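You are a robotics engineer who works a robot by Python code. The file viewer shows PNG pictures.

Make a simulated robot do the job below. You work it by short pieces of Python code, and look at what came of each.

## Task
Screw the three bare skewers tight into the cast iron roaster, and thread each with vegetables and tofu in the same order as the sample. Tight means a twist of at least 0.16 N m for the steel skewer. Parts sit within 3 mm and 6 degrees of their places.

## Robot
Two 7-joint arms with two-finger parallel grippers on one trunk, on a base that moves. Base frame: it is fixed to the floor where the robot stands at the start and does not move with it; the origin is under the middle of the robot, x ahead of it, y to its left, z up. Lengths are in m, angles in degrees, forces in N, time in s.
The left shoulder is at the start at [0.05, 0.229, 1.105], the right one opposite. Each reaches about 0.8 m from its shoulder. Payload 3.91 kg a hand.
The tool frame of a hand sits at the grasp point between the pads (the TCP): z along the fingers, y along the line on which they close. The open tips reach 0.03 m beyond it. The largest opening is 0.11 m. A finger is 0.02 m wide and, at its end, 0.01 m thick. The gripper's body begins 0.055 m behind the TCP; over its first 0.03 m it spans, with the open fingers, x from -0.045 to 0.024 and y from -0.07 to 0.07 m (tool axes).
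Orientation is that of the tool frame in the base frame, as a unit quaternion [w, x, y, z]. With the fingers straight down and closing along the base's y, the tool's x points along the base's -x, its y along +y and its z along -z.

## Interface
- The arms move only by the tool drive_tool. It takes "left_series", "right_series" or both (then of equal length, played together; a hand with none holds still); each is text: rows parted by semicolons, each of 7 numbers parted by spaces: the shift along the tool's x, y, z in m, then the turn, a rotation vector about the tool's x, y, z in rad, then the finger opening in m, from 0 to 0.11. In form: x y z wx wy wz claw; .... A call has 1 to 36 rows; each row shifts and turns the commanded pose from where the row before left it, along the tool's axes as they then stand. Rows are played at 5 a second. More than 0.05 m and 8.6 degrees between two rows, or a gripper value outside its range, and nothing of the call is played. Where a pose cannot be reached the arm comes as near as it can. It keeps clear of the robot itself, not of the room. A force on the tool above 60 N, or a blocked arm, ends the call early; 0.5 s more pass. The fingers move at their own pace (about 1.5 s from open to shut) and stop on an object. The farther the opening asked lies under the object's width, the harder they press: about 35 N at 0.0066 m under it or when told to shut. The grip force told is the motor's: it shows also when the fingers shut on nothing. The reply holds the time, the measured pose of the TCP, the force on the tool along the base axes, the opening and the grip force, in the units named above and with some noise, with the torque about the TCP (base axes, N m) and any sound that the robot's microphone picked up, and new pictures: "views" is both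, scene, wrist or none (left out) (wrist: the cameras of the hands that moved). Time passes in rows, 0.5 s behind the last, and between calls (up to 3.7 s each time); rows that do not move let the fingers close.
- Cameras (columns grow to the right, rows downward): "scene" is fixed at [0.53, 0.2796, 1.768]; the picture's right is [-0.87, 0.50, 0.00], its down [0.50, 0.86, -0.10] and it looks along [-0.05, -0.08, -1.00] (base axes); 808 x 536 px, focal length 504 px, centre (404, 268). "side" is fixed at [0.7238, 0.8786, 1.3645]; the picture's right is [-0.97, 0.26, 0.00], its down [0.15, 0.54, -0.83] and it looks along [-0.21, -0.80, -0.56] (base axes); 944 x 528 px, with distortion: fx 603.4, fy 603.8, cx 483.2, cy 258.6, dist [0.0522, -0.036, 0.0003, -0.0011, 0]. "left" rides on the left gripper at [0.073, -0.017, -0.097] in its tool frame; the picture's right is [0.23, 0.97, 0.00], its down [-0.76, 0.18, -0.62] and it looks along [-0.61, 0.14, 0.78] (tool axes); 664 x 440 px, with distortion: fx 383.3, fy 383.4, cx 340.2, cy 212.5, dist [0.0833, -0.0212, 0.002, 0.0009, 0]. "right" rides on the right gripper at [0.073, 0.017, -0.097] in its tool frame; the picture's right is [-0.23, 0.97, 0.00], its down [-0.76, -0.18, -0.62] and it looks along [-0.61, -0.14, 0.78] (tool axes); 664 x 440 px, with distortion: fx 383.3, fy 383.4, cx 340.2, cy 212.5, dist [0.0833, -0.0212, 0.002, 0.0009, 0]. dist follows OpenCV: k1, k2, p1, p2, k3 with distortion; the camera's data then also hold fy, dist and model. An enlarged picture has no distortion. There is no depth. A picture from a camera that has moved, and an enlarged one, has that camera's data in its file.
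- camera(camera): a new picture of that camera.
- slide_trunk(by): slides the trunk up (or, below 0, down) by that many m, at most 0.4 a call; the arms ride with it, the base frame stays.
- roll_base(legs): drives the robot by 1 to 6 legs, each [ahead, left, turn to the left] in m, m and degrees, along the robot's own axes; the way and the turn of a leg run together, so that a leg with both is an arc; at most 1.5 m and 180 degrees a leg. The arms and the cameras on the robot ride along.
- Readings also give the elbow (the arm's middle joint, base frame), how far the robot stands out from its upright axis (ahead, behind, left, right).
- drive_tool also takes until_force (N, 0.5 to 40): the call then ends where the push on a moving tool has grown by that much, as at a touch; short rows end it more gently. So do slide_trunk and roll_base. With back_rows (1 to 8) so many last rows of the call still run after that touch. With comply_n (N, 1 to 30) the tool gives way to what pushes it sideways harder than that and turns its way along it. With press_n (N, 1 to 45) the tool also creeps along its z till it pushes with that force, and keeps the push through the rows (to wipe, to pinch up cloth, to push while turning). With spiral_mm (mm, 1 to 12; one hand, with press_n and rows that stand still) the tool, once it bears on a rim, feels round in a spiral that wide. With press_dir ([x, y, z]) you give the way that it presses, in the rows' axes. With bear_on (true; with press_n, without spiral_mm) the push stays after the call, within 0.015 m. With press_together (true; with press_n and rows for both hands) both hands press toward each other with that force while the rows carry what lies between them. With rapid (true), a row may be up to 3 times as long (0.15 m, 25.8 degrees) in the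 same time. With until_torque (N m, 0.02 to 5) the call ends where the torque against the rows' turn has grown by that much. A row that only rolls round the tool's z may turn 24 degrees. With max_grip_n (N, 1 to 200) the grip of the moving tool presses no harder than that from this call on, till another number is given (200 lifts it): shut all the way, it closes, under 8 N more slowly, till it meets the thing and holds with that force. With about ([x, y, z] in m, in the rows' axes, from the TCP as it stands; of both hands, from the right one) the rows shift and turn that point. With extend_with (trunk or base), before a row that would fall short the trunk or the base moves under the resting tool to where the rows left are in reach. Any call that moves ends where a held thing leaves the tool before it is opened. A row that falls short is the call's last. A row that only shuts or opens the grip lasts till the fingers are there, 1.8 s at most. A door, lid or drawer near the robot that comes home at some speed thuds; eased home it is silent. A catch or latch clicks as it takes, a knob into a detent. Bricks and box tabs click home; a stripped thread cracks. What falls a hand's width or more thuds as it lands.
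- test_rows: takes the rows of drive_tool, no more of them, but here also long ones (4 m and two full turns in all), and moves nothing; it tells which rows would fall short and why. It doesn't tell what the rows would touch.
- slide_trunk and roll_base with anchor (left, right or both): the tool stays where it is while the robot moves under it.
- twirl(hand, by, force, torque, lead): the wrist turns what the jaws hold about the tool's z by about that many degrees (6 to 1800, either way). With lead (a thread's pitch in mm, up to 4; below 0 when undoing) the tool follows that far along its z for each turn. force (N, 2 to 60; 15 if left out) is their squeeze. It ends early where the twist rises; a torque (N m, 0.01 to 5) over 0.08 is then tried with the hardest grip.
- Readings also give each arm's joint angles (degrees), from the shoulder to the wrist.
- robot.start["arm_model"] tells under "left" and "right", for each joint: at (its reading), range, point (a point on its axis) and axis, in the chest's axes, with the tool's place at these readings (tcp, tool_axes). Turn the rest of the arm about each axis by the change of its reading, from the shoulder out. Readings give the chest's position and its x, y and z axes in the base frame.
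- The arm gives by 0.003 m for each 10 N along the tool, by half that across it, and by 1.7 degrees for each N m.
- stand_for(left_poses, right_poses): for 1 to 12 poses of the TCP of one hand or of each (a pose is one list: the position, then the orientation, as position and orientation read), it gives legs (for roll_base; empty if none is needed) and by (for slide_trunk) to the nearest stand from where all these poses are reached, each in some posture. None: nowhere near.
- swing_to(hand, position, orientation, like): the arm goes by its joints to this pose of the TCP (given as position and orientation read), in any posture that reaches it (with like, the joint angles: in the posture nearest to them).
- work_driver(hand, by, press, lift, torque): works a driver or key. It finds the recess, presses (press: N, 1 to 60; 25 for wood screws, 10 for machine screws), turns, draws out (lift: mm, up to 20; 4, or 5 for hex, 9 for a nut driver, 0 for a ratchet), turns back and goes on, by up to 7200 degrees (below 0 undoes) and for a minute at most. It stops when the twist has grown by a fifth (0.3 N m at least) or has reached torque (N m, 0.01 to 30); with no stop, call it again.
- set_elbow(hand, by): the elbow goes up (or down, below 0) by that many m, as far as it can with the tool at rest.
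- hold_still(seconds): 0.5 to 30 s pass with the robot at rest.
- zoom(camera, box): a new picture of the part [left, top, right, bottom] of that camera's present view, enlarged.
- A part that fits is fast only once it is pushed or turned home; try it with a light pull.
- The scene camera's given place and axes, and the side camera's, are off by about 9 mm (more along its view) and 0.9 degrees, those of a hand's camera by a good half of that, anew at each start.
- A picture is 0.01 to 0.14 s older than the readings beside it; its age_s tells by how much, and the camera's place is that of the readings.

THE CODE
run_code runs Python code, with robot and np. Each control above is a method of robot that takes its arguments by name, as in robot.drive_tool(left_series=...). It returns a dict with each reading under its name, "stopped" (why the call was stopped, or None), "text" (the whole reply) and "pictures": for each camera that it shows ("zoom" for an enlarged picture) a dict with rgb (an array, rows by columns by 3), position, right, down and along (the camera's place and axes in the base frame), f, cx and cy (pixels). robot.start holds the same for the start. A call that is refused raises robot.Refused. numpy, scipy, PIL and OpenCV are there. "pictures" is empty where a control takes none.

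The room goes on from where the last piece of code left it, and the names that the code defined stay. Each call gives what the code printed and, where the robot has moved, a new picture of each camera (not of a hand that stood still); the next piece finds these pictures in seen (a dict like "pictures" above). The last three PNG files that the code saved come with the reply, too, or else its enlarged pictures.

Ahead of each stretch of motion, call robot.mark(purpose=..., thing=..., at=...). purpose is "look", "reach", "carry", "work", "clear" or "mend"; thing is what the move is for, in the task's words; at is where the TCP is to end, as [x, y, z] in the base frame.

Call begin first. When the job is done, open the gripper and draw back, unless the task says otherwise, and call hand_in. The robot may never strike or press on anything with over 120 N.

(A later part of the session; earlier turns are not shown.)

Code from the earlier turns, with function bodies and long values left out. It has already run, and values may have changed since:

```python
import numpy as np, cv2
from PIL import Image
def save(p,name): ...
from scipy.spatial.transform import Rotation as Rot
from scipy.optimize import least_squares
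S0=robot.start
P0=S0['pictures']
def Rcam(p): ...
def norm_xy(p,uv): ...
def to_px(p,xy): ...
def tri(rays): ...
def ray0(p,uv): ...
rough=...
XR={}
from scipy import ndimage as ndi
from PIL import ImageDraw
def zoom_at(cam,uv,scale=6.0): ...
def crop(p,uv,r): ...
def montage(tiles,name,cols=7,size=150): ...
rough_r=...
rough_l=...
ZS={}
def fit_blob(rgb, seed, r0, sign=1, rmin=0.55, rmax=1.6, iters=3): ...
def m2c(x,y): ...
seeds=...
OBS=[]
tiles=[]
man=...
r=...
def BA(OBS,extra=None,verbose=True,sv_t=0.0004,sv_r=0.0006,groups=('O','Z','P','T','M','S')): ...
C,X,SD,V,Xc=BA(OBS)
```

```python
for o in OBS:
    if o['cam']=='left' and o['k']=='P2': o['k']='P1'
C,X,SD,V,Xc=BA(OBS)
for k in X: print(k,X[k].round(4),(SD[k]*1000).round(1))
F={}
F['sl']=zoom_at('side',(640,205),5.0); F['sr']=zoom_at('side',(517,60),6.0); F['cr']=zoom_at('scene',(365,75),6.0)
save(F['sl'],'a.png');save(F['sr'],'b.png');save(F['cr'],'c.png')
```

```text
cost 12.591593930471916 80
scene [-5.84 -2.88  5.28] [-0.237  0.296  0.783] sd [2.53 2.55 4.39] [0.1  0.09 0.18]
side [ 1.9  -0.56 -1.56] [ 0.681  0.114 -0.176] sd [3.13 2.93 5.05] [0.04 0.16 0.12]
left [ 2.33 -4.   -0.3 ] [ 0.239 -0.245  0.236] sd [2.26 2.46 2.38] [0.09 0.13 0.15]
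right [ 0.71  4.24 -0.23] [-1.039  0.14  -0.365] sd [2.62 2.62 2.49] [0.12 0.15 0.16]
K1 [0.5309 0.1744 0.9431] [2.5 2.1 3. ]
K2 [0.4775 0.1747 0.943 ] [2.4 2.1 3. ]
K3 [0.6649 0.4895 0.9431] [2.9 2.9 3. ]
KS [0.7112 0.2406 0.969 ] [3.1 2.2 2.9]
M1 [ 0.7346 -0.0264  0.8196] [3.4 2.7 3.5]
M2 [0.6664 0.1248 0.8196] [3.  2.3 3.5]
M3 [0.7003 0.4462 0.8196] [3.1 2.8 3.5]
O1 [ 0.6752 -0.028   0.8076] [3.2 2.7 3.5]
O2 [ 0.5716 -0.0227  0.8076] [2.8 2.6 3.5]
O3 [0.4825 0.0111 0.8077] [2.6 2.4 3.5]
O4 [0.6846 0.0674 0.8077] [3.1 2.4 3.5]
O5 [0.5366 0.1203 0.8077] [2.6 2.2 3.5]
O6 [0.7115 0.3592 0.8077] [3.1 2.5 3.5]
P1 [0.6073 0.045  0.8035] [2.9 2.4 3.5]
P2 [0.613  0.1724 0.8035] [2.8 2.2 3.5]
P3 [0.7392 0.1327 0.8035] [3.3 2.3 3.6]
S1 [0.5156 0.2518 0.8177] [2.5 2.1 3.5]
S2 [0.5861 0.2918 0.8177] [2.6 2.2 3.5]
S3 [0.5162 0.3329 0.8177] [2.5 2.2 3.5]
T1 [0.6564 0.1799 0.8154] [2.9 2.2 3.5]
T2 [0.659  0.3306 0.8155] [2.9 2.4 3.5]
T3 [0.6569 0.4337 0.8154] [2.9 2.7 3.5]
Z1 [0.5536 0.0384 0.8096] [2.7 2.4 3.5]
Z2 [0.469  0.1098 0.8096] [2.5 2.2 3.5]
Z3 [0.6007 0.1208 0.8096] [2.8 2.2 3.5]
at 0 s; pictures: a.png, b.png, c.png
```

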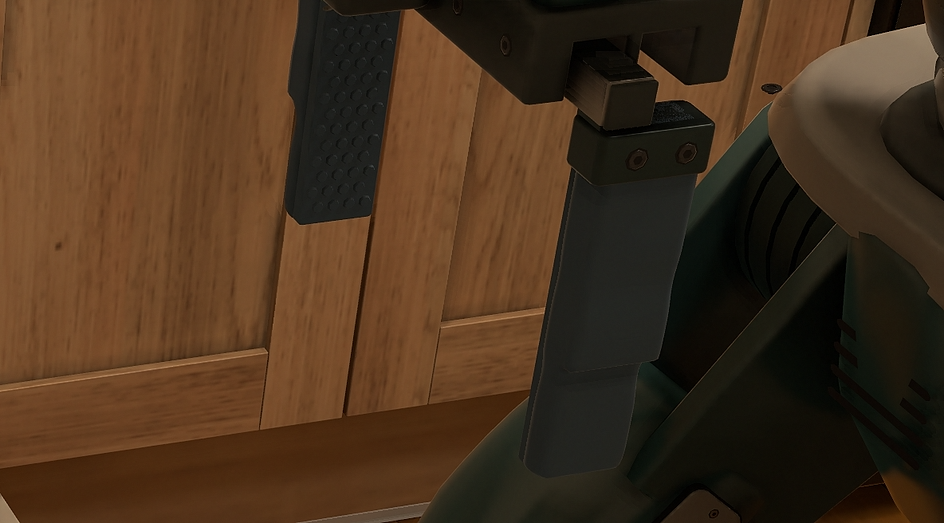

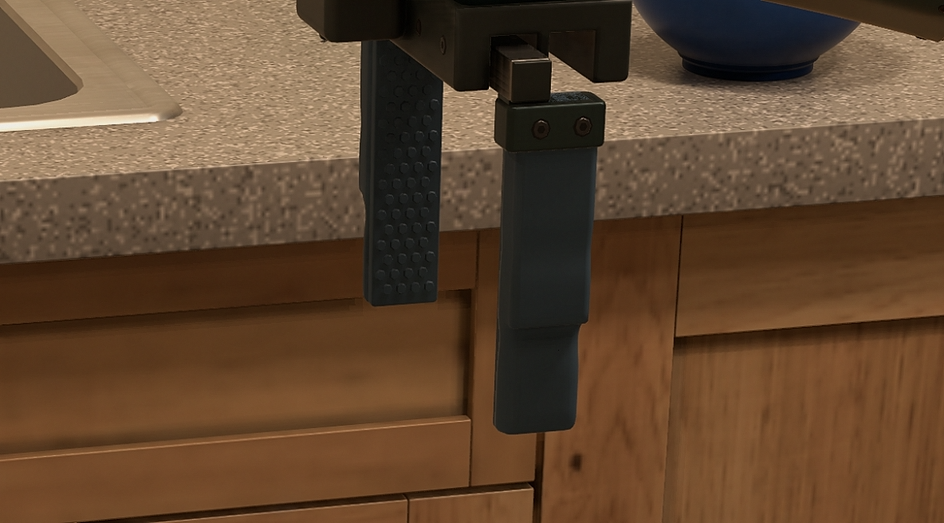

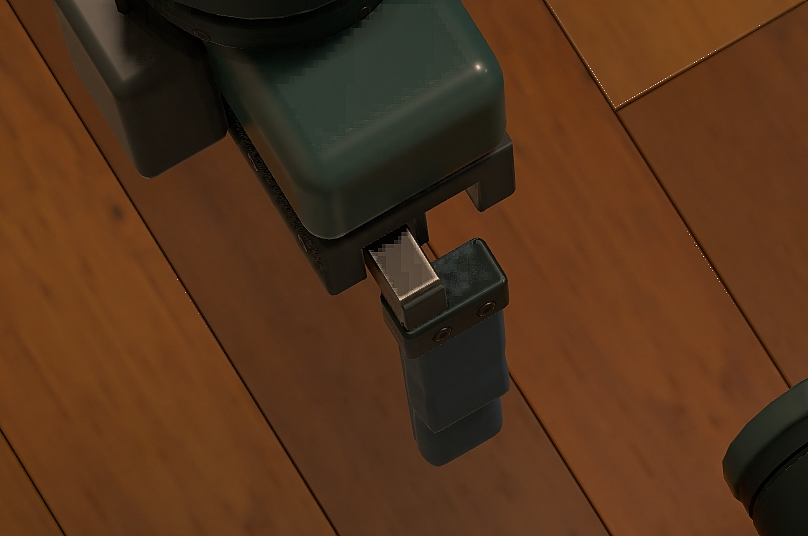

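```python
F['l1']=zoom_at('left',(165,150),4.0); F['l2']=zoom_at('left',(495,215),4.0); F['r1']=zoom_at('right',(190,190),4.0); F['r2']=zoom_at('right',(525,120),4.0)
Image.fromarray(np.hstack([F['l1']['rgb'],F['l2']['rgb']])).save('a.png'); Image.fromarray(np.hstack([F['r1']['rgb'],F['r2']['rgb']])).save('b.png')
```

```text
at 0 s; pictures: a.png, b.png
```

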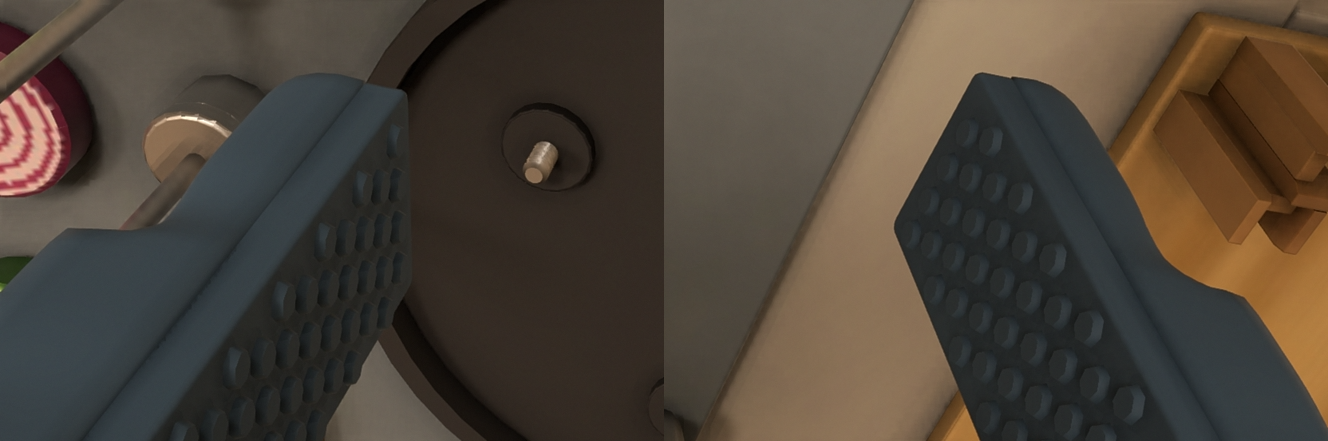

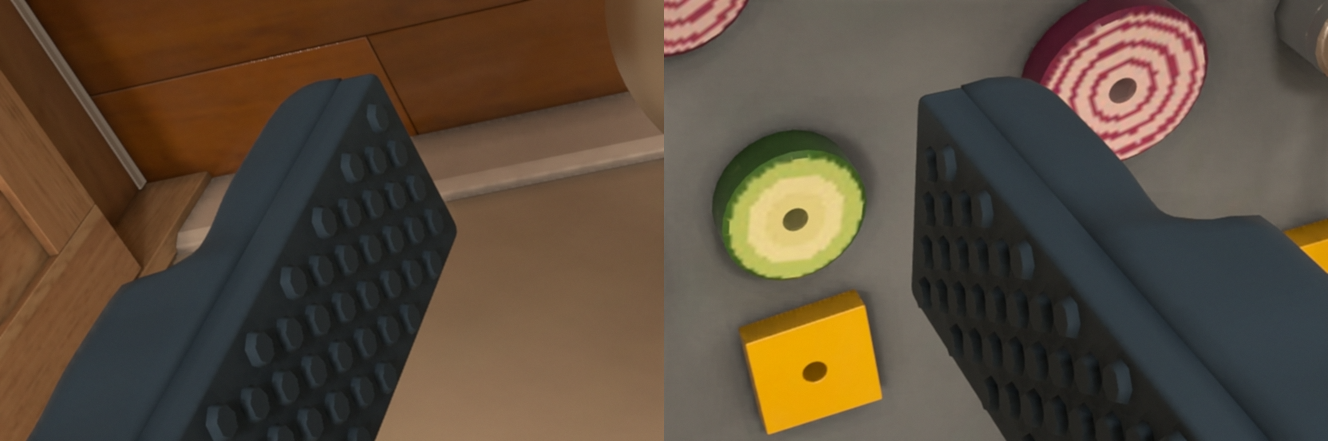

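```python
def mount(side):
    s=-1 if side=='left' else 1
    ph=np.radians(13.13)*s; tl=np.radians(38.5)
    rad=np.array([np.cos(ph),np.sin(ph),0]); right=np.array([-np.sin(ph),np.cos(ph),0])
    along=-rad*np.sin(tl)+np.array([0,0,np.cos(tl)]); down=np.cross(along,right)
    return 0.075*rad+[0,0,-0.097],np.array([right,down,along]).T
def q2R(q): return Rot.from_quat([q[1],q[2],q[3],q[0]]).as_matrix()
def R2q(R): q=Rot.from_matrix(R).as_quat(); return [float(q[3]),float(q[0]),float(q[1]),float(q[2])]
def tool_from_cam(side,p):
    t,Rm=mount(side); R=Rcam(p)@Rm.T; return p['position']-R@t,R
for s in('left','right'):
    t,R=tool_from_cam(s,P0[s]); print(s,mount(s)[1].T.round(3).tolist(),t.round(4),S0[s+'_position'],np.degrees(Rot.from_matrix(R.T@q2R(S0[s+'_orientation'])).as_rotvec()).round(3))
FING=[('left',F['l1'],(409,90),(0.01,-0.055,0.03)),('left',F['l1'],(412,288),(-0.01,-0.055,0.03)),('left',F['l2'],(314,70),(0.01,0.055,0.03)),('left',F['l2'],(229,227),(-0.01,0.055,0.03)),
('right',F['r1'],(375,72),(0.01,-0.055,0.03)),('right',F['r1'],(458,232),(-0.01,-0.055,0.03)),('right',F['r2'],(255,95),(0.01,0.055,0.03)),('right',F['r2'],(247,297),(-0.01,0.055,0.03))]
FING=[(s,norm_xy(p,uv)[0],np.array(P)) for s,p,uv,P in FING]
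def fing_res(C,g=(0,0,0)):
    r=[]
    for s,xy,P in FING:
        t,Rm=mount(s); P=P+np.sign(P)*np.array(g); Xc=Rot.from_rotvec(C[s][3:]).inv().apply(Rm.T@(P-t)-C[s][:3])
        r+=list((Xc[:2]/Xc[2]-xy)*Xc[2])
    return np.array(r)
print((fing_res(C)*1000).round(2))
C,X,SD,V,Xc=BA(OBS,extra=lambda X,C:fing_res(C)/0.0003)
print((fing_res(C)*1000).round(2))
for k in X: print(k,X[k].round(4),(SD[k]*1000).round(1))
F['a']=zoom_at('side',(650,110),2.2); F['b']=zoom_at('scene',(535,295),3.5); F['c']=zoom_at('scene',(345,50),4)
for k in 'abc': save(F[k],k+'.png')
```

```text
left [[0.227, 0.974, 0.0], [-0.762, 0.178, -0.623], [-0.606, 0.141, 0.783]] [0.4006 0.3415 1.0505] [0.4008, 0.3404, 1.0504] [ 0.005  0.031 -0.007]
right [[-0.227, 0.974, 0.0], [-0.762, -0.178, -0.623], [-0.606, -0.141, 0.783]] [ 0.4092 -0.0732  1.0931] [0.4083, -0.0736, 1.0931] [-0.03  -0.032  0.003]
[-0.5  -0.35 -0.42 -0.59 -2.55 -0.35 -2.79 -0.23 -4.25 -2.69 -4.02 -2.32
 -4.63 -2.17 -4.67 -1.94]
cost 19.88032772023575 96
scene [-7.91 -3.41  4.29] [-0.175  0.295  1.127] sd [1.49 1.53 1.68] [0.1  0.09 0.08]
side [-3.93  0.99 -2.09] [0.67  0.382 0.023] sd [1.56 1.02 2.05] [0.04 0.09 0.07]
left [ 1.32 -4.59  2.17] [ 0.275 -0.485  0.513] sd [0.28 0.29 0.38] [0.09 0.08 0.08]
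right [-3.12  1.77  0.66] [-1.074 -0.072 -0.105] sd [0.38 0.35 0.38] [0.11 0.12 0.08]
[-0.01  0.01  0.2   0.09  0.02 -0.19 -0.25  0.24 -0.21 -0.13  0.16  0.28
 -0.06 -0.32  0.01  0.02]
K1 [0.5318 0.1714 0.9397] [0.7 0.5 0.8]
K2 [0.4782 0.172  0.9395] [0.6 0.5 0.8]
K3 [0.6684 0.4874 0.9396] [1.2 0.9 0.8]
KS [0.7135 0.237  0.9657] [1.2 0.6 0.8]
M1 [ 0.7355 -0.032   0.8153] [1.3 0.8 1. ]
M2 [0.6678 0.1205 0.8154] [1.1 0.6 1. ]
M3 [0.7037 0.4435 0.8153] [1.3 0.9 1. ]
O1 [ 0.6758 -0.0333  0.8032] [1.1 0.8 1. ]
O2 [ 0.5716 -0.0273  0.8032] [0.9 0.7 1. ]
O3 [0.4821 0.0072 0.8033] [0.7 0.6 1. ]
O4 [0.6858 0.0627 0.8033] [1.1 0.7 1.1]
O5 [0.5372 0.1168 0.8033] [0.8 0.5 1. ]
O6 [0.7145 0.3559 0.8033] [1.3 0.7 1. ]
P1 [0.6079 0.0405 0.7991] [1.  0.6 1.1]
P2 [0.6143 0.1687 0.7991] [1.  0.5 1.1]
P3 [0.7411 0.128  0.7992] [1.3 0.7 1.1]
S1 [0.5169 0.2492 0.8134] [0.8 0.5 1. ]
S2 [0.588  0.289  0.8134] [0.9 0.5 1. ]
S3 [0.518  0.3308 0.8134] [0.8 0.5 1. ]
T1 [0.658  0.176  0.8111] [1.1 0.6 1. ]
T2 [0.6616 0.3275 0.8112] [1.1 0.6 1. ]
T3 [0.66   0.4312 0.8111] [1.2 0.8 1. ]
Z1 [0.5538 0.0343 0.8052] [0.8 0.6 1. ]
Z2 [0.4692 0.1067 0.8052] [0.7 0.5 1. ]
Z3 [0.6017 0.1168 0.8053] [0.9 0.6 1. ]
at 0 s; pictures: a.png, b.png, c.png
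```

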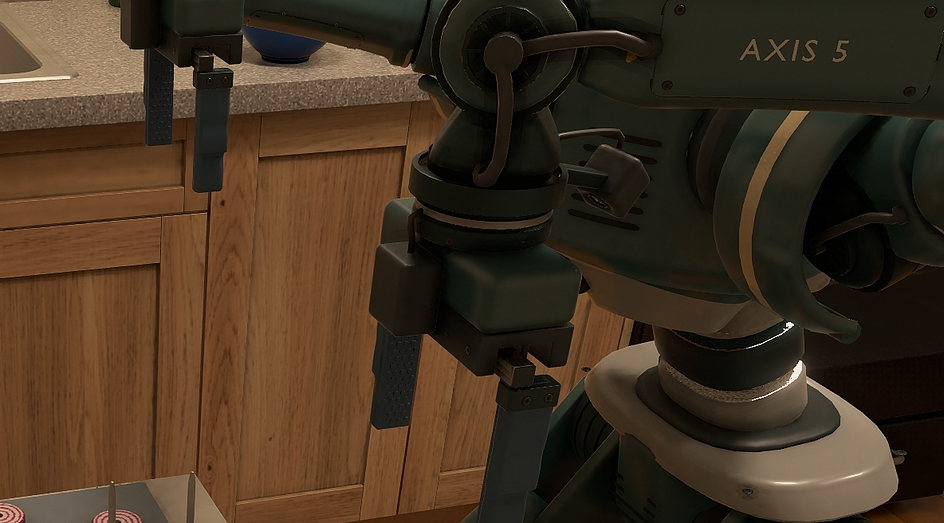

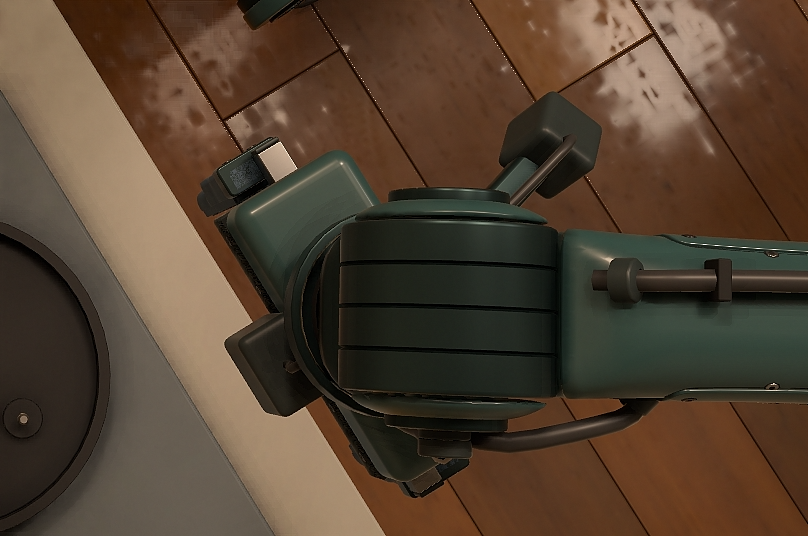

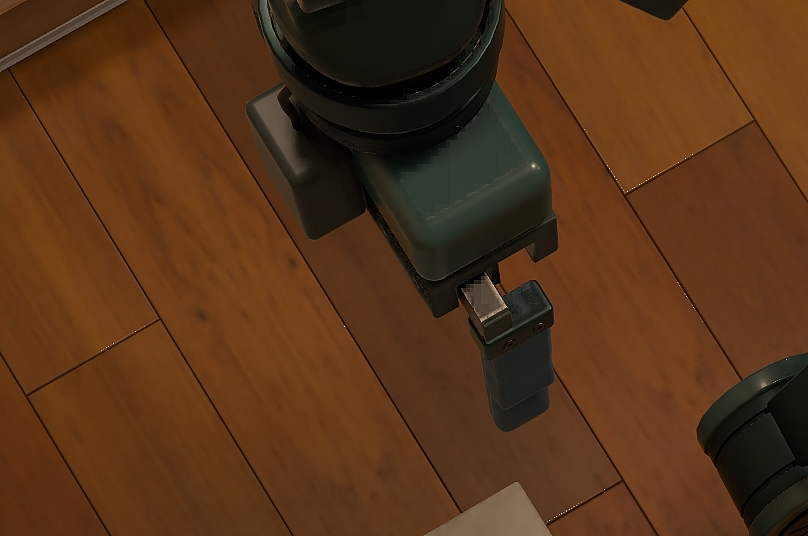

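```python
def campose(cam,p):
    R=Rcam(p); return p['position']+R@C[cam][:3], R@Rot.from_rotvec(C[cam][3:]).as_matrix()
def ray(cam,p,uv):
    c,R=campose(cam,p); return c,R@np.r_[norm_xy(p,uv)[0],1]
def onz(cam,p,uv,z):
    c,d=ray(cam,p,uv); return c+d*(z-c[2])/d[2]
def proj(cam,p,Xw):
    c,R=campose(cam,p); Xc=(np.atleast_2d(Xw)-c)@R; return to_px(p,Xc[:,:2]/Xc[:,2:])
sc,si=P0['scene'],P0['side']
def T2(a,b): X_,e=tri([ray('scene',sc,a),ray('side',si,b)]); return X_.round(4),np.round(e[0],4)
print('table corner',T2((373,121),(520,219)))
print('mat corner near right',T2((357,141),(499,221)),'near left',T2((511,392),(646,471)),'far right',T2((211,226),(315,246)))
for uv in [(373,121),(563,427),(167,240),(330,530)]: print('table',onz('scene',sc,uv,0.781).round(3))
# counter edge: intersect two planes
def plane(cam,p,a,b):
    c,d1=ray(cam,p,a); _,d2=ray(cam,p,b); n=np.cross(d1,d2); return n/np.linalg.norm(n),c
n1,c1=plane('scene',sc,(50,45),(333,536)); n2,c2=plane('side',si,(295,23),(335,527))
for y in (-0.2,0.2,0.5):
    A=np.array([[n1[0],n1[2]],[n2[0],n2[2]]]); b=np.array([n1@c1-n1[1]*y,n2@c2-n2[1]*y]); print('counter edge',y,np.linalg.solve(A,b))
print('knee L',T2((490,203),(670,415)),'knee R',T2((432,110),(600,320)))
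for uv in [(507,447),(375,536),(565,536)]: print('tray',[onz('scene',sc,uv,z).round(3) for z in (0.79,0.83)])
ring=np.linspace(0,2*np.pi,60)
RC=(X['S1']+X['S2']+X['S3'])/3; print('roaster',RC)
im=Image.fromarray(zoom_at('side',(640,380),2.0)['rgb']); im.save('a.png')
im=Image.fromarray(zoom_at('scene',(470,170),3.0)['rgb']); im.save('b.png')
im=Image.fromarray(zoom_at('scene',(600,400),2.0)['rgb']); im.save('c.png')
```

```text
table corner (array([ 0.3831, -0.0964,  0.7734]), np.float64(0.001))
mat corner near right (array([ 0.434 , -0.0712,  0.7905]), np.float64(0.001)) near left (array([0.4319, 0.5032, 0.7841]), np.float64(0.0001)) far right (array([ 0.7699, -0.0731,  0.7874]), np.float64(0.0047))
table [ 0.383 -0.093  0.781]
table [0.382 0.61  0.781]
table [ 0.854 -0.095  0.781]
table [0.856 0.543 0.781]
counter edge -0.2 [0.74920317 1.12559637]
counter edge 0.2 [0.74943315 1.11484503]
counter edge 0.5 [0.74960563 1.10678153]
knee L (array([0.1498, 0.1429, 0.4093]), np.float64(0.0227)) knee R (array([ 0.1561, -0.1664,  0.4147]), np.float64(0.0155))
tray [array([0.493, 0.584, 0.79 ]), array([0.495, 0.571, 0.83 ])]
tray [array([0.787, 0.592, 0.79 ]), array([0.777, 0.579, 0.83 ])]
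tray [array([0.487, 0.774, 0.79 ]), array([0.489, 0.754, 0.83 ])]
roaster [0.54095224 0.28967263 0.8134272 ]
at 0 s; pictures: a.png, b.png, c.png
```

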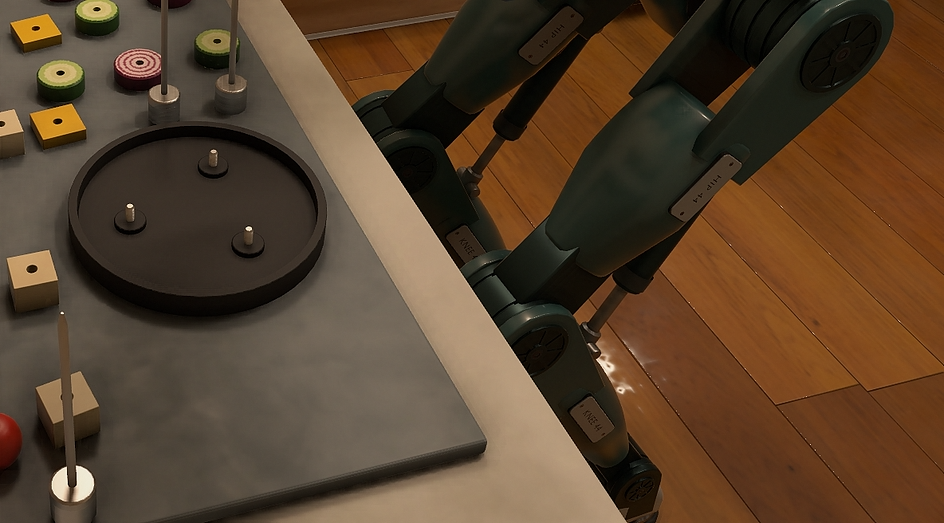

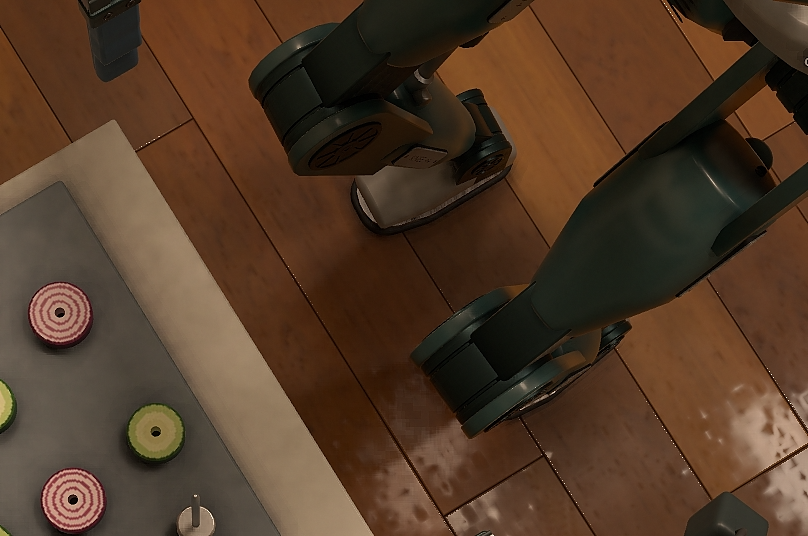

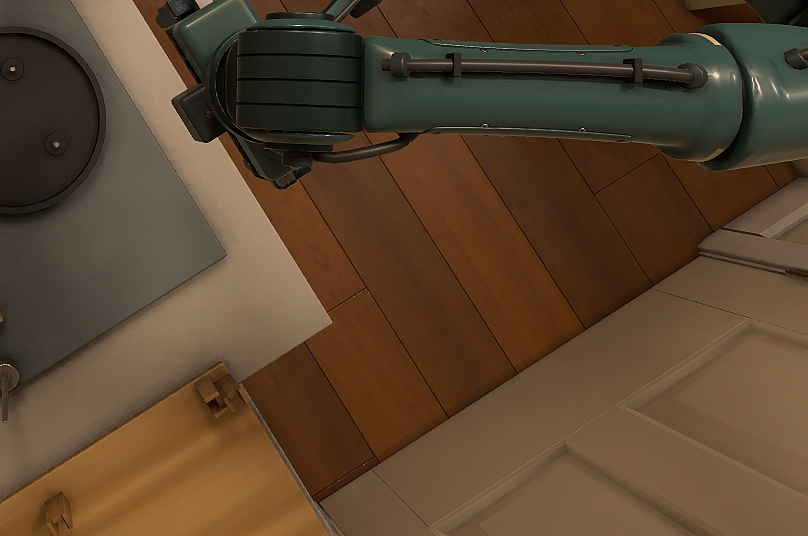

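```python
le,ri=P0['left'],P0['right']
print('tray corner',tri([ray('scene',sc,(507,447)),ray('left',le,(545,163))]))
F['a']=zoom_at('side',(300,60),4); F['b']=zoom_at('scene',(70,70),4); F['c']=zoom_at('side',(300,470),4)
for k in 'abc': save(F[k],k+'.png')
```

```text
tray corner (array([0.49236738, 0.58832901, 0.77634   ]), [np.float64(0.0004053283823481057), np.float64(0.00040532838234811903)])
at 0 s; pictures: a.png, b.png, c.png
```

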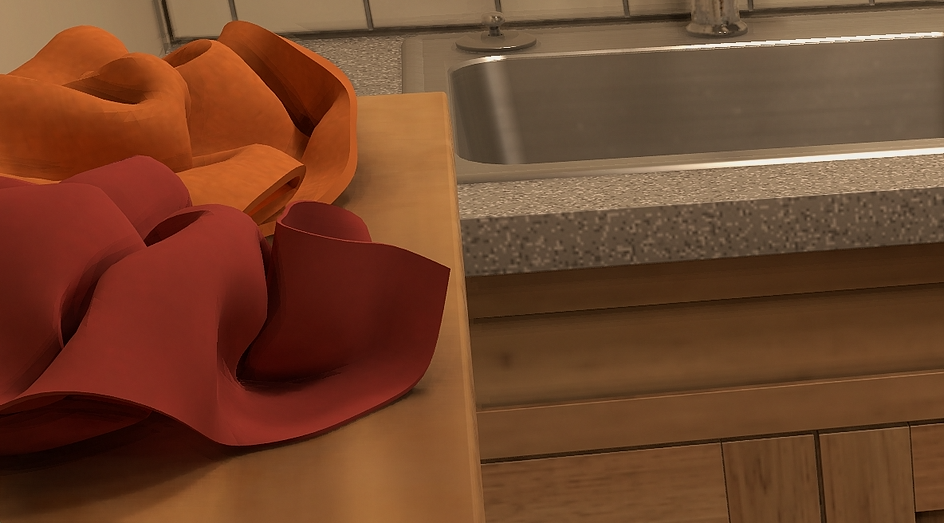

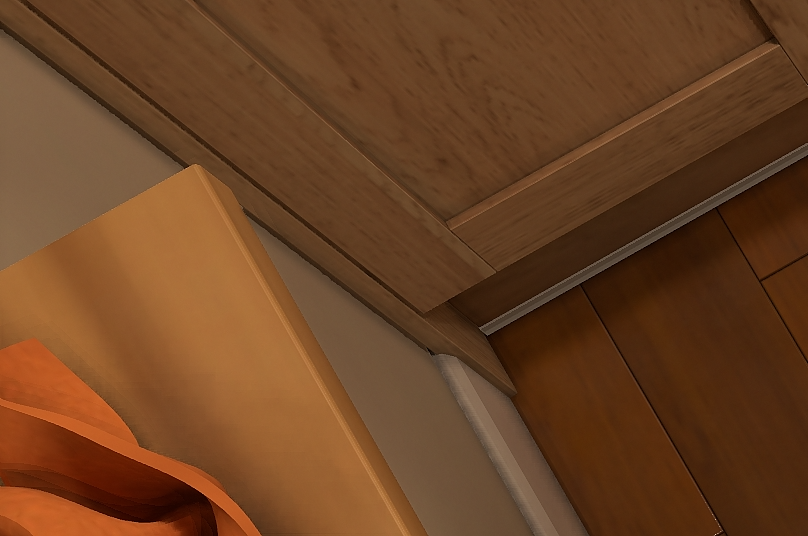

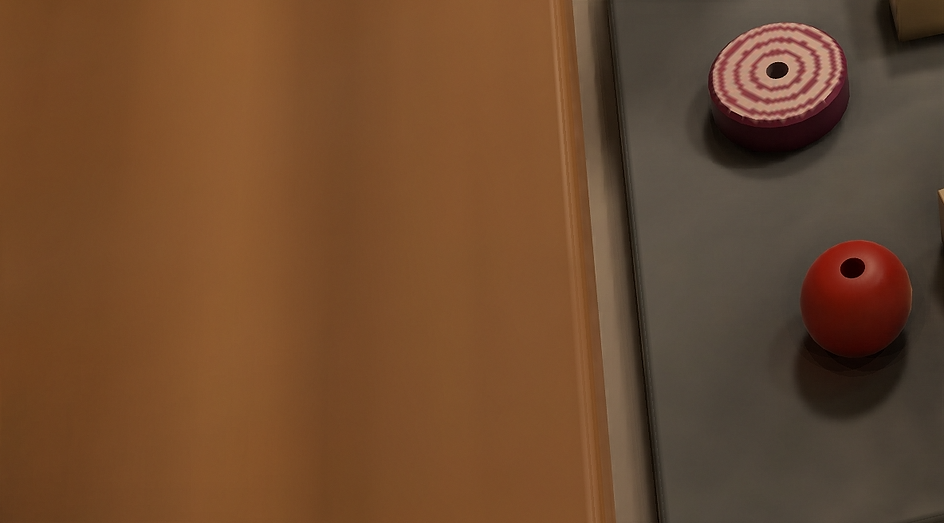

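```python
Xs,e=tri([ray('scene',F['b'],(199,164)),ray('side',F['a'],(446,92))]); print('shelf top corner',Xs,e)
c,d=ray('scene',F['b'],(234,192)); 
for i in (0,1): print('bottom corner z',(c+d*(Xs[i]-c[i])/d[i]))
for uv in [(560,0),(592,522),(570,0),(612,522)]:
    c,d=ray('side',F['c'],uv); print(uv,(c+d*(Xs[0]-c[0])/d[0]).round(3))
# overlays to find sizes
def circ(c,r,z,n=48):
    a=np.linspace(0,2*np.pi,n); return np.c_[c[0]+r*np.cos(a),c[1]+r*np.sin(a),np.ones(n)*z]
def overlay(cam,p,curves,name=None,col=(0,255,255)):
    im=p['rgb'].copy()
    for cu in curves:
        q=proj(cam,p,cu); cv2.polylines(im,[np.round(q*16).astype(np.int32)],False,col,1,cv2.LINE_AA,4)
    if name: Image.fromarray(im).save(name)
    return im
zm=0.7892
DIM={'O':(0.020,0.014),'Z':(0.018,0.016)}
cur=[]
for k in X:
    if k[0] in DIM: r,h=DIM[k[0]]; cur+=[circ(X[k],r,X[k][2]),circ(X[k],r,zm)]
    if k[0]=='M': cur+=[circ(X[k],0.0145,zm+0.013)]
    if k in('K1','K2','K3'): cur+=[circ(X[k],0.012,zm),circ(X[k],0.012,zm+0.02),np.array([X[k],[X[k][0],X[k][1],zm]])]
    if k[0]=='S': cur+=[circ(X[k],0.011,X[k][2]-0.012)]
overlay('side',zoom_at('side',(480,270),6),cur,'a.png'); overlay('side',zoom_at('side',(410,455),4),cur,'b.png'); overlay('side',zoom_at('side',(480,345),6),cur,'c.png')
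```

```text
shelf top corner [ 0.75226591 -0.283879    1.1174319 ] [np.float64(3.6481596218456406e-05), np.float64(3.648159621811735e-05)]
bottom corner z [ 0.75226591 -0.2832235   1.10052015]
bottom corner z [ 0.75252233 -0.283879    1.09973725]
(560, 0) [0.752 0.597 1.087]
(592, 522) [0.752 0.695 1.095]
(570, 0) [0.752 0.579 1.068]
(612, 522) [0.752 0.675 1.066]
at 0 s; pictures: a.png, b.png, c.png
```

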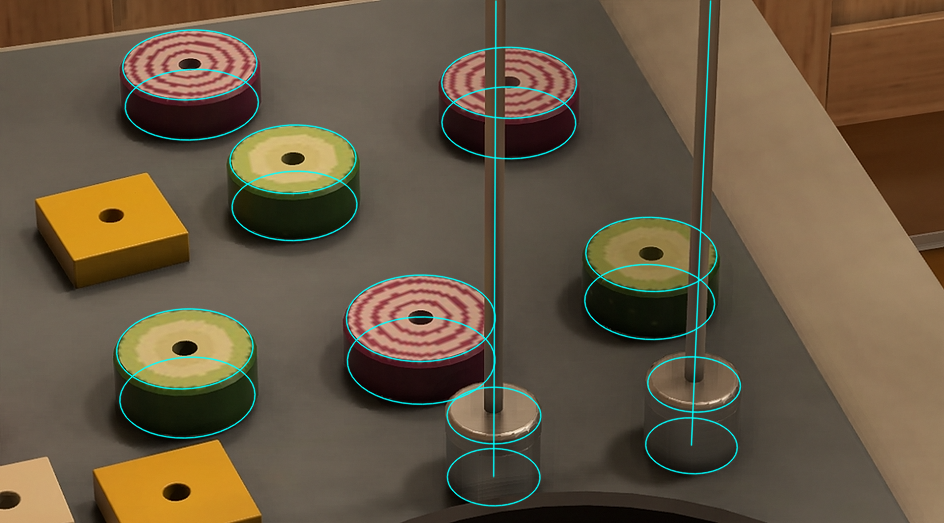

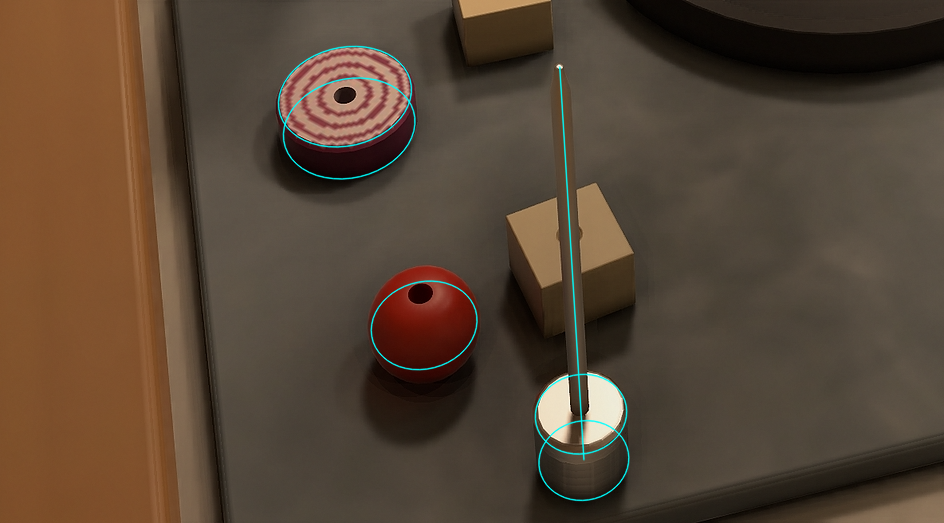

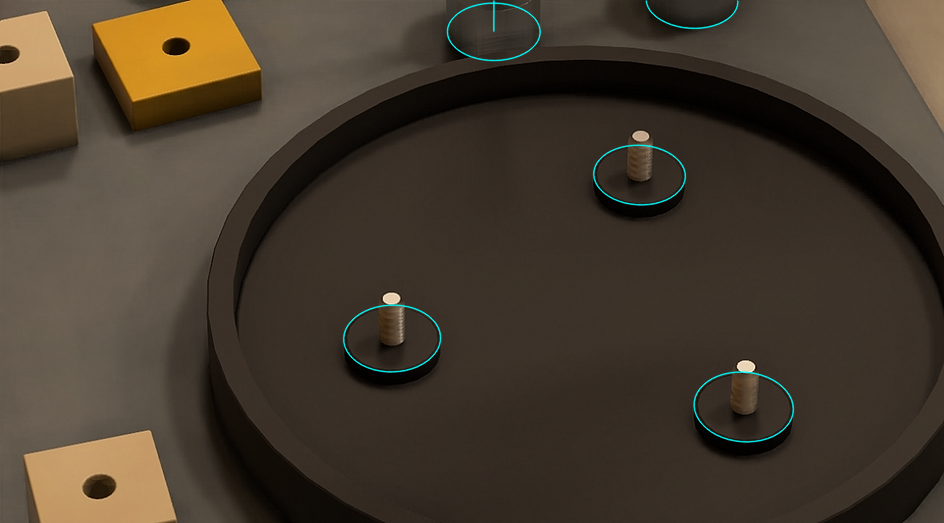

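```python
def topview(cam,p,c,z,half=0.03,n=240):
    # rectified: up=+x, left=+y
    u=np.linspace(half,-half,n); G=np.stack(np.meshgrid(u,u,indexing='ij'),-1).reshape(-1,2)
    q=proj(cam,p,np.c_[G+np.array(c[:2]),np.ones(n*n)*z]).reshape(n,n,2).astype(np.float32)
    return cv2.remap(p['rgb'],q[...,0],q[...,1],cv2.INTER_CUBIC)
tiles=[];YAW={};SZ={}
for k in ['P1','P2','P3','T1','T2','T3']:
    p=ZS['scene',k][0]; im=topview('scene',p,X[k],X[k][2]); f=im.astype(float)
    ref=np.median(f[95:100,110:130].reshape(-1,3),0)
    m=np.linalg.norm(f-ref,axis=2)<0.13*np.linalg.norm(ref); m=ndi.binary_opening(m,iterations=2); lab,_=ndi.label(m); m=ndi.binary_fill_holes(lab==lab[97,120])
    ii,jj=np.nonzero(m); pts=np.c_[-(ii-119.5),-(jj-119.5)]*0.06/239
    (cx,cy),(a,b),th=cv2.minAreaRect((pts*1000).astype(np.float32)); YAW[k]=(th+45)%90-45; SZ[k]=(a,b)
    print(k,round(cx,2),round(cy,2),round(a,1),round(b,1),round(YAW[k],1)); tiles.append((k,im,[(119.5,119.5)]))
for k in ['M1','M2','M3']:
    tiles.append((k,topview('scene',ZS['scene',k][0],X[k],zm+0.013),[(119.5,119.5)]))
p=zoom_at('scene',(305,350),6); tiles.append(('S',topview('scene',p,X['KS'],0.899,0.05),[(119.5,119.5)]));tiles.append(('Sb',topview('scene',p,X['KS'],0.82,0.06),[(119.5,119.5)]))
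p=zoom_at('scene',(404,326),4.5); tiles.append(('R',topview('scene',p,RC,0.808,0.12),[(119.5,119.5)]))
montage(tiles,'a.png',cols=4,size=240)
pa=robot.zoom(camera='scene',box=[210,160,370,310])['pictures']['zoom']; pb=robot.zoom(camera='right',box=[390,170,560,270])['pictures']['zoom']
PINS=[]
for a,b in [((265,306),(244,263)),((320,402),(427,233)),((376,497),(618,201))]:
    x,e=tri([ray('scene',pa,a),ray('right',pb,b)]); PINS.append(x); print('pin',x.round(4),e)
save(zoom_at('side',(362,300),4.5),'b.png'); save(zoom_at('left',(200,275),5),'c.png')
for uv in [(122,85),(275,0),(563,513),(760,390),(745,262)]: print('floor',uv,onz('scene',sc,uv,0).round(2))
```

```text
P1 0.04 0.09 33.5 33.6 9.2
P2 0.03 0.09 33.4 33.5 7.3
P3 0.1 0.11 33.4 33.2 -1.5
T1 0.12 0.09 27.3 27.7 4.1
T2 0.06 -0.02 27.6 27.8 1.0
T3 0.04 0.02 27.6 27.8 10.6
pin [0.7143 0.0063 0.8021] [np.float64(0.00012507020836961184), np.float64(0.00012507020836979876)]
pin [0.7148 0.0665 0.8016] [np.float64(0.00015542781528620565), np.float64(0.00015542781528621606)]
pin [0.7141 0.1265 0.8023] [np.float64(0.00020540140871609368), np.float64(0.00020540140871589947)]
floor (122, 85) [ 0.98 -0.97  0.  ]
floor (275, 0) [ 0.34 -0.97  0.  ]
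floor (563, 513) [0.41 1.12 0.  ]
floor (760, 390) [-0.39  1.13  0.  ]
floor (745, 262) [-0.6   0.73  0.  ]
at 0 s; pictures: a.png, b.png, c.png
```

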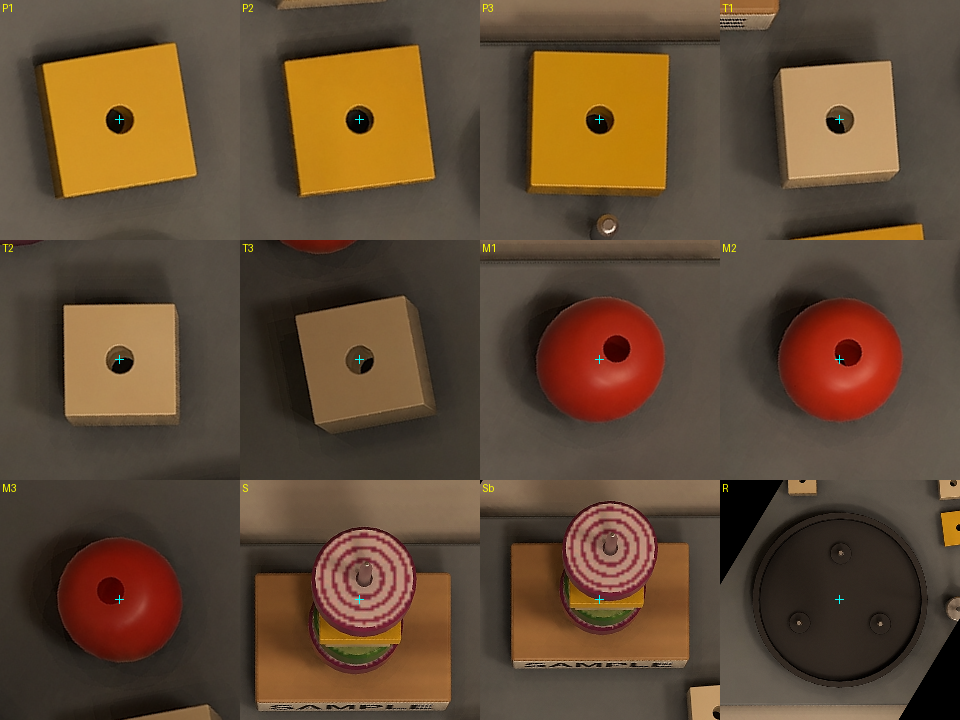

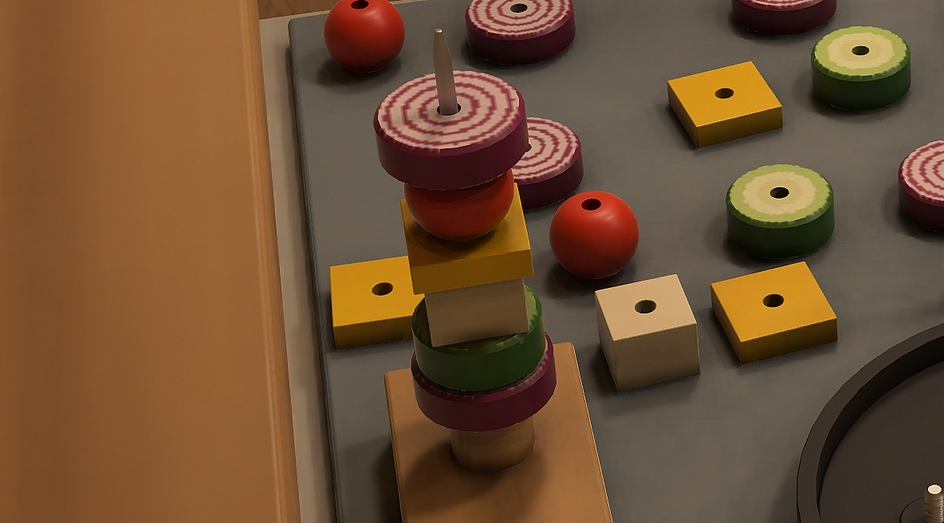

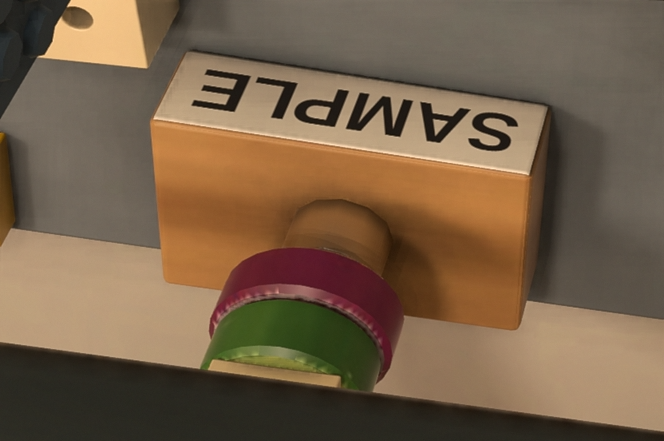

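```python
def Ryaw(deg):
    return Rot.from_euler('z',deg,degrees=True).as_matrix()@np.diag([-1.,1.,-1.])
HT={'O':0.014,'Z':0.016,'T':0.022,'P':0.010,'M':0.026}; WD={'O':0.040,'Z':0.036,'T':0.028,'P':0.034,'M':0.030}
def boxpts(x,y,z,st=0.004):
    g=[np.linspace(a,b,max(2,int(abs(b-a)/st)+1)) for a,b in (x,y,z)]
    G=np.stack(np.meshgrid(*g,indexing='ij'),-1); m=np.ones(G.shape[:3],bool); m[1:-1,1:-1,1:-1]=False
    return G[m]
def cylpts(r,z0,z1,st=0.005,c=(0,0)):
    a=np.linspace(0,2*np.pi,max(8,int(2*np.pi*r/st)),endpoint=False); zz=np.linspace(z0,z1,max(2,int(abs(z1-z0)/st)+1))
    o=[np.c_[c[0]+r*np.cos(a),c[1]+r*np.sin(a),np.full(len(a),z)] for z in zz]
    for rr in np.arange(0,r,st):
        a=np.linspace(0,2*np.pi,max(1,int(2*np.pi*rr/st)),endpoint=False)
        for z in (z0,z1): o.append(np.c_[c[0]+rr*np.cos(a),c[1]+rr*np.sin(a),np.full(len(a),z)])
    return np.vstack(o)
BODY=np.vstack([boxpts((-.024,.024),(-.07,.07),(-.10,-.055),0.005),boxpts((-.047,-.02),(-.02,.02),(-.105,-.055),0.005),cylpts(0.042,-.15,-.10),cylpts(0.05,-.235,-.15,0.008),
   boxpts((.062,.104),(-.038,.002),(-.128,-.086),0.006),boxpts((.03,.07),(-.025,0),(-.125,-.10),0.006)])
FIN=np.vstack([boxpts((-.01,.01),(0,.01),(0,.03),0.003),boxpts((-.01,.01),(0,.015),(-.043,0),0.004),boxpts((-.013,.013),(0,.017),(-.055,-.043),0.004)])
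def grip_pts(g):
    a=FIN+[0,g/2,0]; return np.vstack([BODY,a,a*[1,-1,1]])
def sd_cyl(P,c,r,z0,z1):
    d=np.c_[np.hypot(P[:,0]-c[0],P[:,1]-c[1])-r,np.abs(P[:,2]-(z0+z1)/2)-(z1-z0)/2]
    return np.linalg.norm(np.maximum(d,0),axis=1)+np.minimum(d.max(1),0)
def sd_box(P,c,hx,hy,z0,z1,yaw=0):
    t=np.radians(yaw); u=(P[:,0]-c[0])*np.cos(t)+(P[:,1]-c[1])*np.sin(t); v=-(P[:,0]-c[0])*np.sin(t)+(P[:,1]-c[1])*np.cos(t)
    d=np.c_[np.abs(u)-hx,np.abs(v)-hy,np.abs(P[:,2]-(z0+z1)/2)-(z1-z0)/2]
    return np.linalg.norm(np.maximum(d,0),axis=1)+np.minimum(d.max(1),0)
PIECES=[k for k in X if k[0] in 'OZTPM']
onmat=set(PIECES)|{'K1','K2','K3'}; stack={}   # stud -> list of pieces
def obstacles(onmat,stack,skip=()):
    O={}
    for k in onmat:
        if k in skip: continue
        if k[0] in 'OZM': O[k]=(sd_cyl,(X[k],WD[k[0]]/2,zm,zm+HT[k[0]]))
        elif k[0] in 'TP': O[k]=(sd_box,(X[k],WD[k[0]]/2,WD[k[0]]/2,zm,zm+HT[k[0]],YAW[k]))
        else: O[k]=(sd_cyl,(X[k],0.0025,zm,X[k][2])); O[k+'c']=(sd_cyl,(X[k],0.012,zm,zm+0.021))
    for s in ('S1','S2','S3'):
        if s in skip: continue
        if s in stack:
            O[s]=(sd_cyl,(X[s],0.0025,zm,X[s][2]+0.139)); O[s+'p']=(sd_cyl,(X[s],0.024,zm,X[s][2]+0.009+sum(HT[q[0]] for q in stack[s])))
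        else: O[s]=(sd_cyl,(X[s],0.003,zm,X[s][2]))
    if 'roaster' not in skip: O['roaster']=(sd_cyl,(RC,0.087,zm,0.811))
    O['sample']=(sd_cyl,(X['KS'],0.024,zm,0.94)); O['samplerod']=(sd_cyl,(X['KS'],0.003,zm,0.967)); O['block']=(sd_box,(X['KS'],0.028,0.045,zm,0.817))
    O['shelf']=(sd_box,((0.95,0.3),0.2,0.8,1.095,1.2))
    for i,p in enumerate(PINS): O['pin%d'%i]=(sd_cyl,(p,0.003,zm,0.803))
    return O
def clearance(pos,R,g,O,held=None):
    P=grip_pts(g)
    if held is not None: P=np.vstack([P,held])
    P=P@R.T+pos
    return sorted((float(f(P,*a).min()),k) for k,(f,a) in O.items())
full={'S1':[],'S2':[],'S3':[]}
for k in sorted(PIECES):
    O=obstacles(set(PIECES),full,skip=(k,)); s=k+': '
    ys=range(-90,91,15) if k[0] in 'OZM' else [YAW[k]-90,YAW[k],YAW[k]+90]
    for y in ys:
        cl=clearance(np.r_[X[k][:2],zm+0.033],Ryaw(y),WD[k[0]]+0.012,O)[0]; s+='%d:%d%s '%(y,cl[0]*1000,cl[1][:4] if cl[0]<0.008 else '')
    print(s)
far=[list(np.r_[X[k][:2],zm+0.033])+R2q(Ryaw(0)) for k in ('M1','P3','M3','O6','Z2','O3')]+[[0.668,0.487,0.99]+R2q(Ryaw(0)),[0.478,0.172,0.99]+R2q(Ryaw(0))]
far=[[float(v) for v in f] for f in far]
print(robot.stand_for(left_poses=far)['text'])
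```

```text
M1: -90:8 -75:7O1 -60:8 -45:13 -30:21 -15:17 0:10 15:8 30:9 45:8 60:9 75:7O1 90:8 
M2: -90:12 -75:12 -60:11 -45:16 -30:10 -15:9 0:7O4 15:9 30:8 45:8 60:13 75:11 90:12 
M3: -90:-1T3 -75:0T3 -60:-1T3 -45:0T3 -30:3T3 -15:10 0:17 15:22 30:16 45:10 60:2T3 75:-1T3 90:-1T3 
O1: -90:7M1 -75:7M1 -60:9 -45:16 -30:14 -15:17 0:25 15:34 30:27 45:18 60:10 75:7M1 90:7M1 
O2: -90:34 -75:30 -60:22 -45:16 -30:17 -15:11 0:8 15:10 30:8 45:11 60:17 75:26 90:34 
O3: -90:21 -75:22 -60:21 -45:22 -30:27 -15:34 0:43 15:43 30:43 45:39 60:32 75:25 90:21 
O4: -90:-2pin1 -75:-2pin1 -60:-1pin1 -45:5pin1 -30:12 -15:11 0:7M2 15:8 30:7M2 45:9 60:5pin1 75:-1pin1 90:-2pin1 
O5: -90:10 -75:9 -60:11 -45:18 -30:26 -15:29 0:28 15:30 30:27 45:18 60:11 75:9 90:10 
O6: -90:5T2 -75:5T2 -60:5T2 -45:6T2 -30:12 -15:19 0:24 15:21 30:24 45:21 60:-3samp 75:-12samp 90:-9samp 
P1: -80:3Z1 9:25 99:3Z1 
P2: -82:-3T1 7:1Z3 97:-3T1 
P3: -91:-19samp -1:14 88:-1pin2 
T1: -85:-3P2 4:9 94:-3P2 
T2: -89:7roas 0:0S2 90:-11samp 
T3: -79:0M3 10:23 100:0M3 
Z1: -90:2P1 -75:2P1 -60:2P1 -45:3P1 -30:9 -15:11 0:8 15:10 30:8 45:9 60:4P1 75:2P1 90:2P1 
Z2: -90:14 -75:14 -60:13 -45:17 -30:24 -15:33 0:39 15:40 30:33 45:25 60:18 75:13 90:14 
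Z3: -90:10 -75:9 -60:10 -45:4P2 -30:0P2 -15:-1P2 0:0P2 15:-2P2 30:4P2 45:11 60:11 75:9 90:10 
legs: [[0.15, 0.15, 0.0], [0.0, 0.0, -30.0]]
by: 0.0
at 0 s; pictures: scene, side
```

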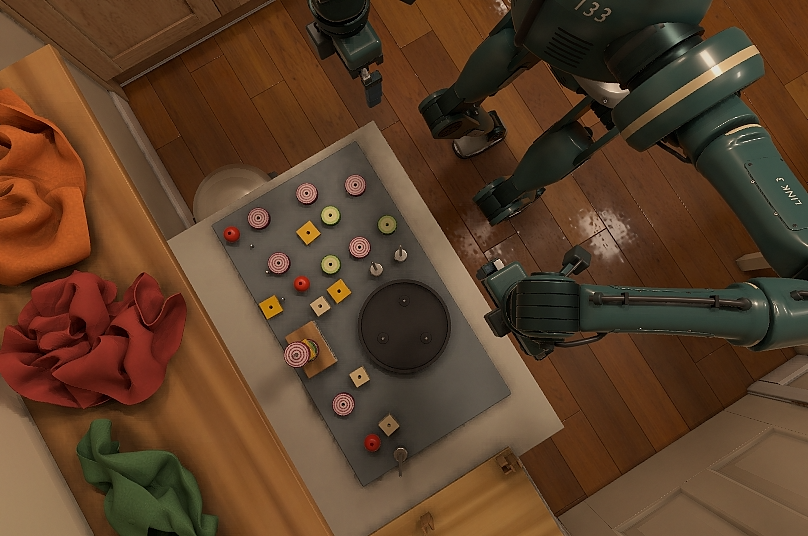

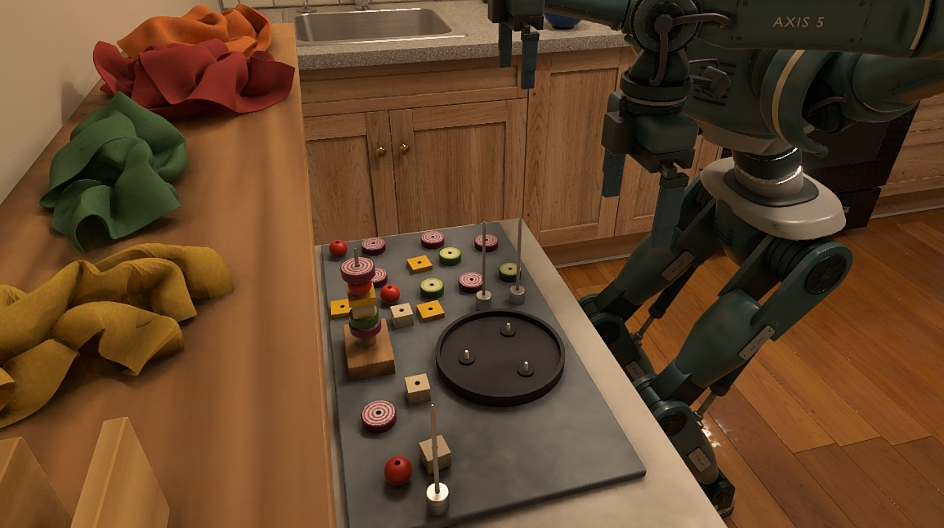

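```python
def rows_between(p0,R0,wps):
    out=[]
    for p,R,g in wps:
        d=R0.T@(np.array(p)-p0); w=Rot.from_matrix(R0.T@R).as_rotvec()
        out.append('%.5f %.5f %.5f %.5f %.5f %.5f %.4f'%(*d,*w,g)); p0=np.array(p);R0=R
    return '; '.join(out)
p0,R0=tool_from_cam('left',P0['left'])
for tgt in [(0.58,0.229),(0.60,0.229),(0.62,0.229),(0.64,0.229),(0.58,0.229),(0.5,0.58),(0.55,0.55),(0.57,0.1),(0.29,0.27)]:
    r=robot.test_rows(left_series=rows_between(p0,R0,[(np.r_[tgt,0.95],Ryaw(25),0.05),(np.r_[tgt,0.822],Ryaw(25),0.05)])); print(tgt,round(np.hypot(tgt[0]-0.05,tgt[1]-0.229),3),r['text'])
```

```text
(0.58, 0.229) 0.53 left hand would fall short: row 1, 2 (row 1: joint 1, 2 at its end (1 is at the shoulder); short by 0.026 m and 3.0 degrees; another posture of the arm reaches the last pose; with extend_with the robot looks for a place from which the rows are in reach)
(0.6, 0.229) 0.55 left hand would fall short: row 1, 2 (row 1: joint 1, 2 at its end (1 is at the shoulder); short by 0.044 m and 4.0 degrees; another posture of the arm reaches the last pose; with extend_with the robot looks for a place from which the rows are in reach)
(0.62, 0.229) 0.57 left hand would fall short: row 1, 2 (row 1: joint 1, 2 at its end (1 is at the shoulder); short by 0.062 m and 6.0 degrees; another posture of the arm reaches the last pose; with extend_with the robot looks for a place from which the rows are in reach)
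(0.64, 0.229) 0.59 left hand would fall short: row 1, 2 (row 1: joint 1, 2 at its end (1 is at the shoulder); short by 0.081 m and 7.0 degrees; another posture of the arm reaches the last pose; with extend_with the robot looks for a place from which the rows are in reach)
(0.58, 0.229) 0.53 left hand would fall short: row 1, 2 (row 1: joint 1, 2 at its end (1 is at the shoulder); short by 0.026 m and 3.0 degrees; another posture of the arm reaches the last pose; with extend_with the robot looks for a place from which the rows are in reach)
(0.5, 0.58) 0.571 left hand would fall short: row 2 (row 2: joint 1, 5 at its end (1 is at the shoulder); short by 0.031 m and 0.0 degrees; another posture of the arm reaches the last pose; with extend_with the robot looks for a place from which the rows are in reach)
(0.55, 0.55) 0.594 left hand would fall short: row 2 (row 2: joint 1, 2, 5 at its end (1 is at the shoulder); short by 0.107 m and 0.0 degrees; another posture of the arm reaches the last pose; with extend_with the robot looks for a place from which the rows are in reach)
(0.57, 0.1) 0.536 left hand would fall short: row 1, 2 (row 1: joint 1, 2 at its end (1 is at the shoulder); short by 0.1 m and 8.0 degrees; another posture of the arm reaches the last pose; with extend_with the robot looks for a place from which the rows are in reach)
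(0.29, 0.27) 0.243 every row is in reach
at 0 s; pictures: scene, side
```

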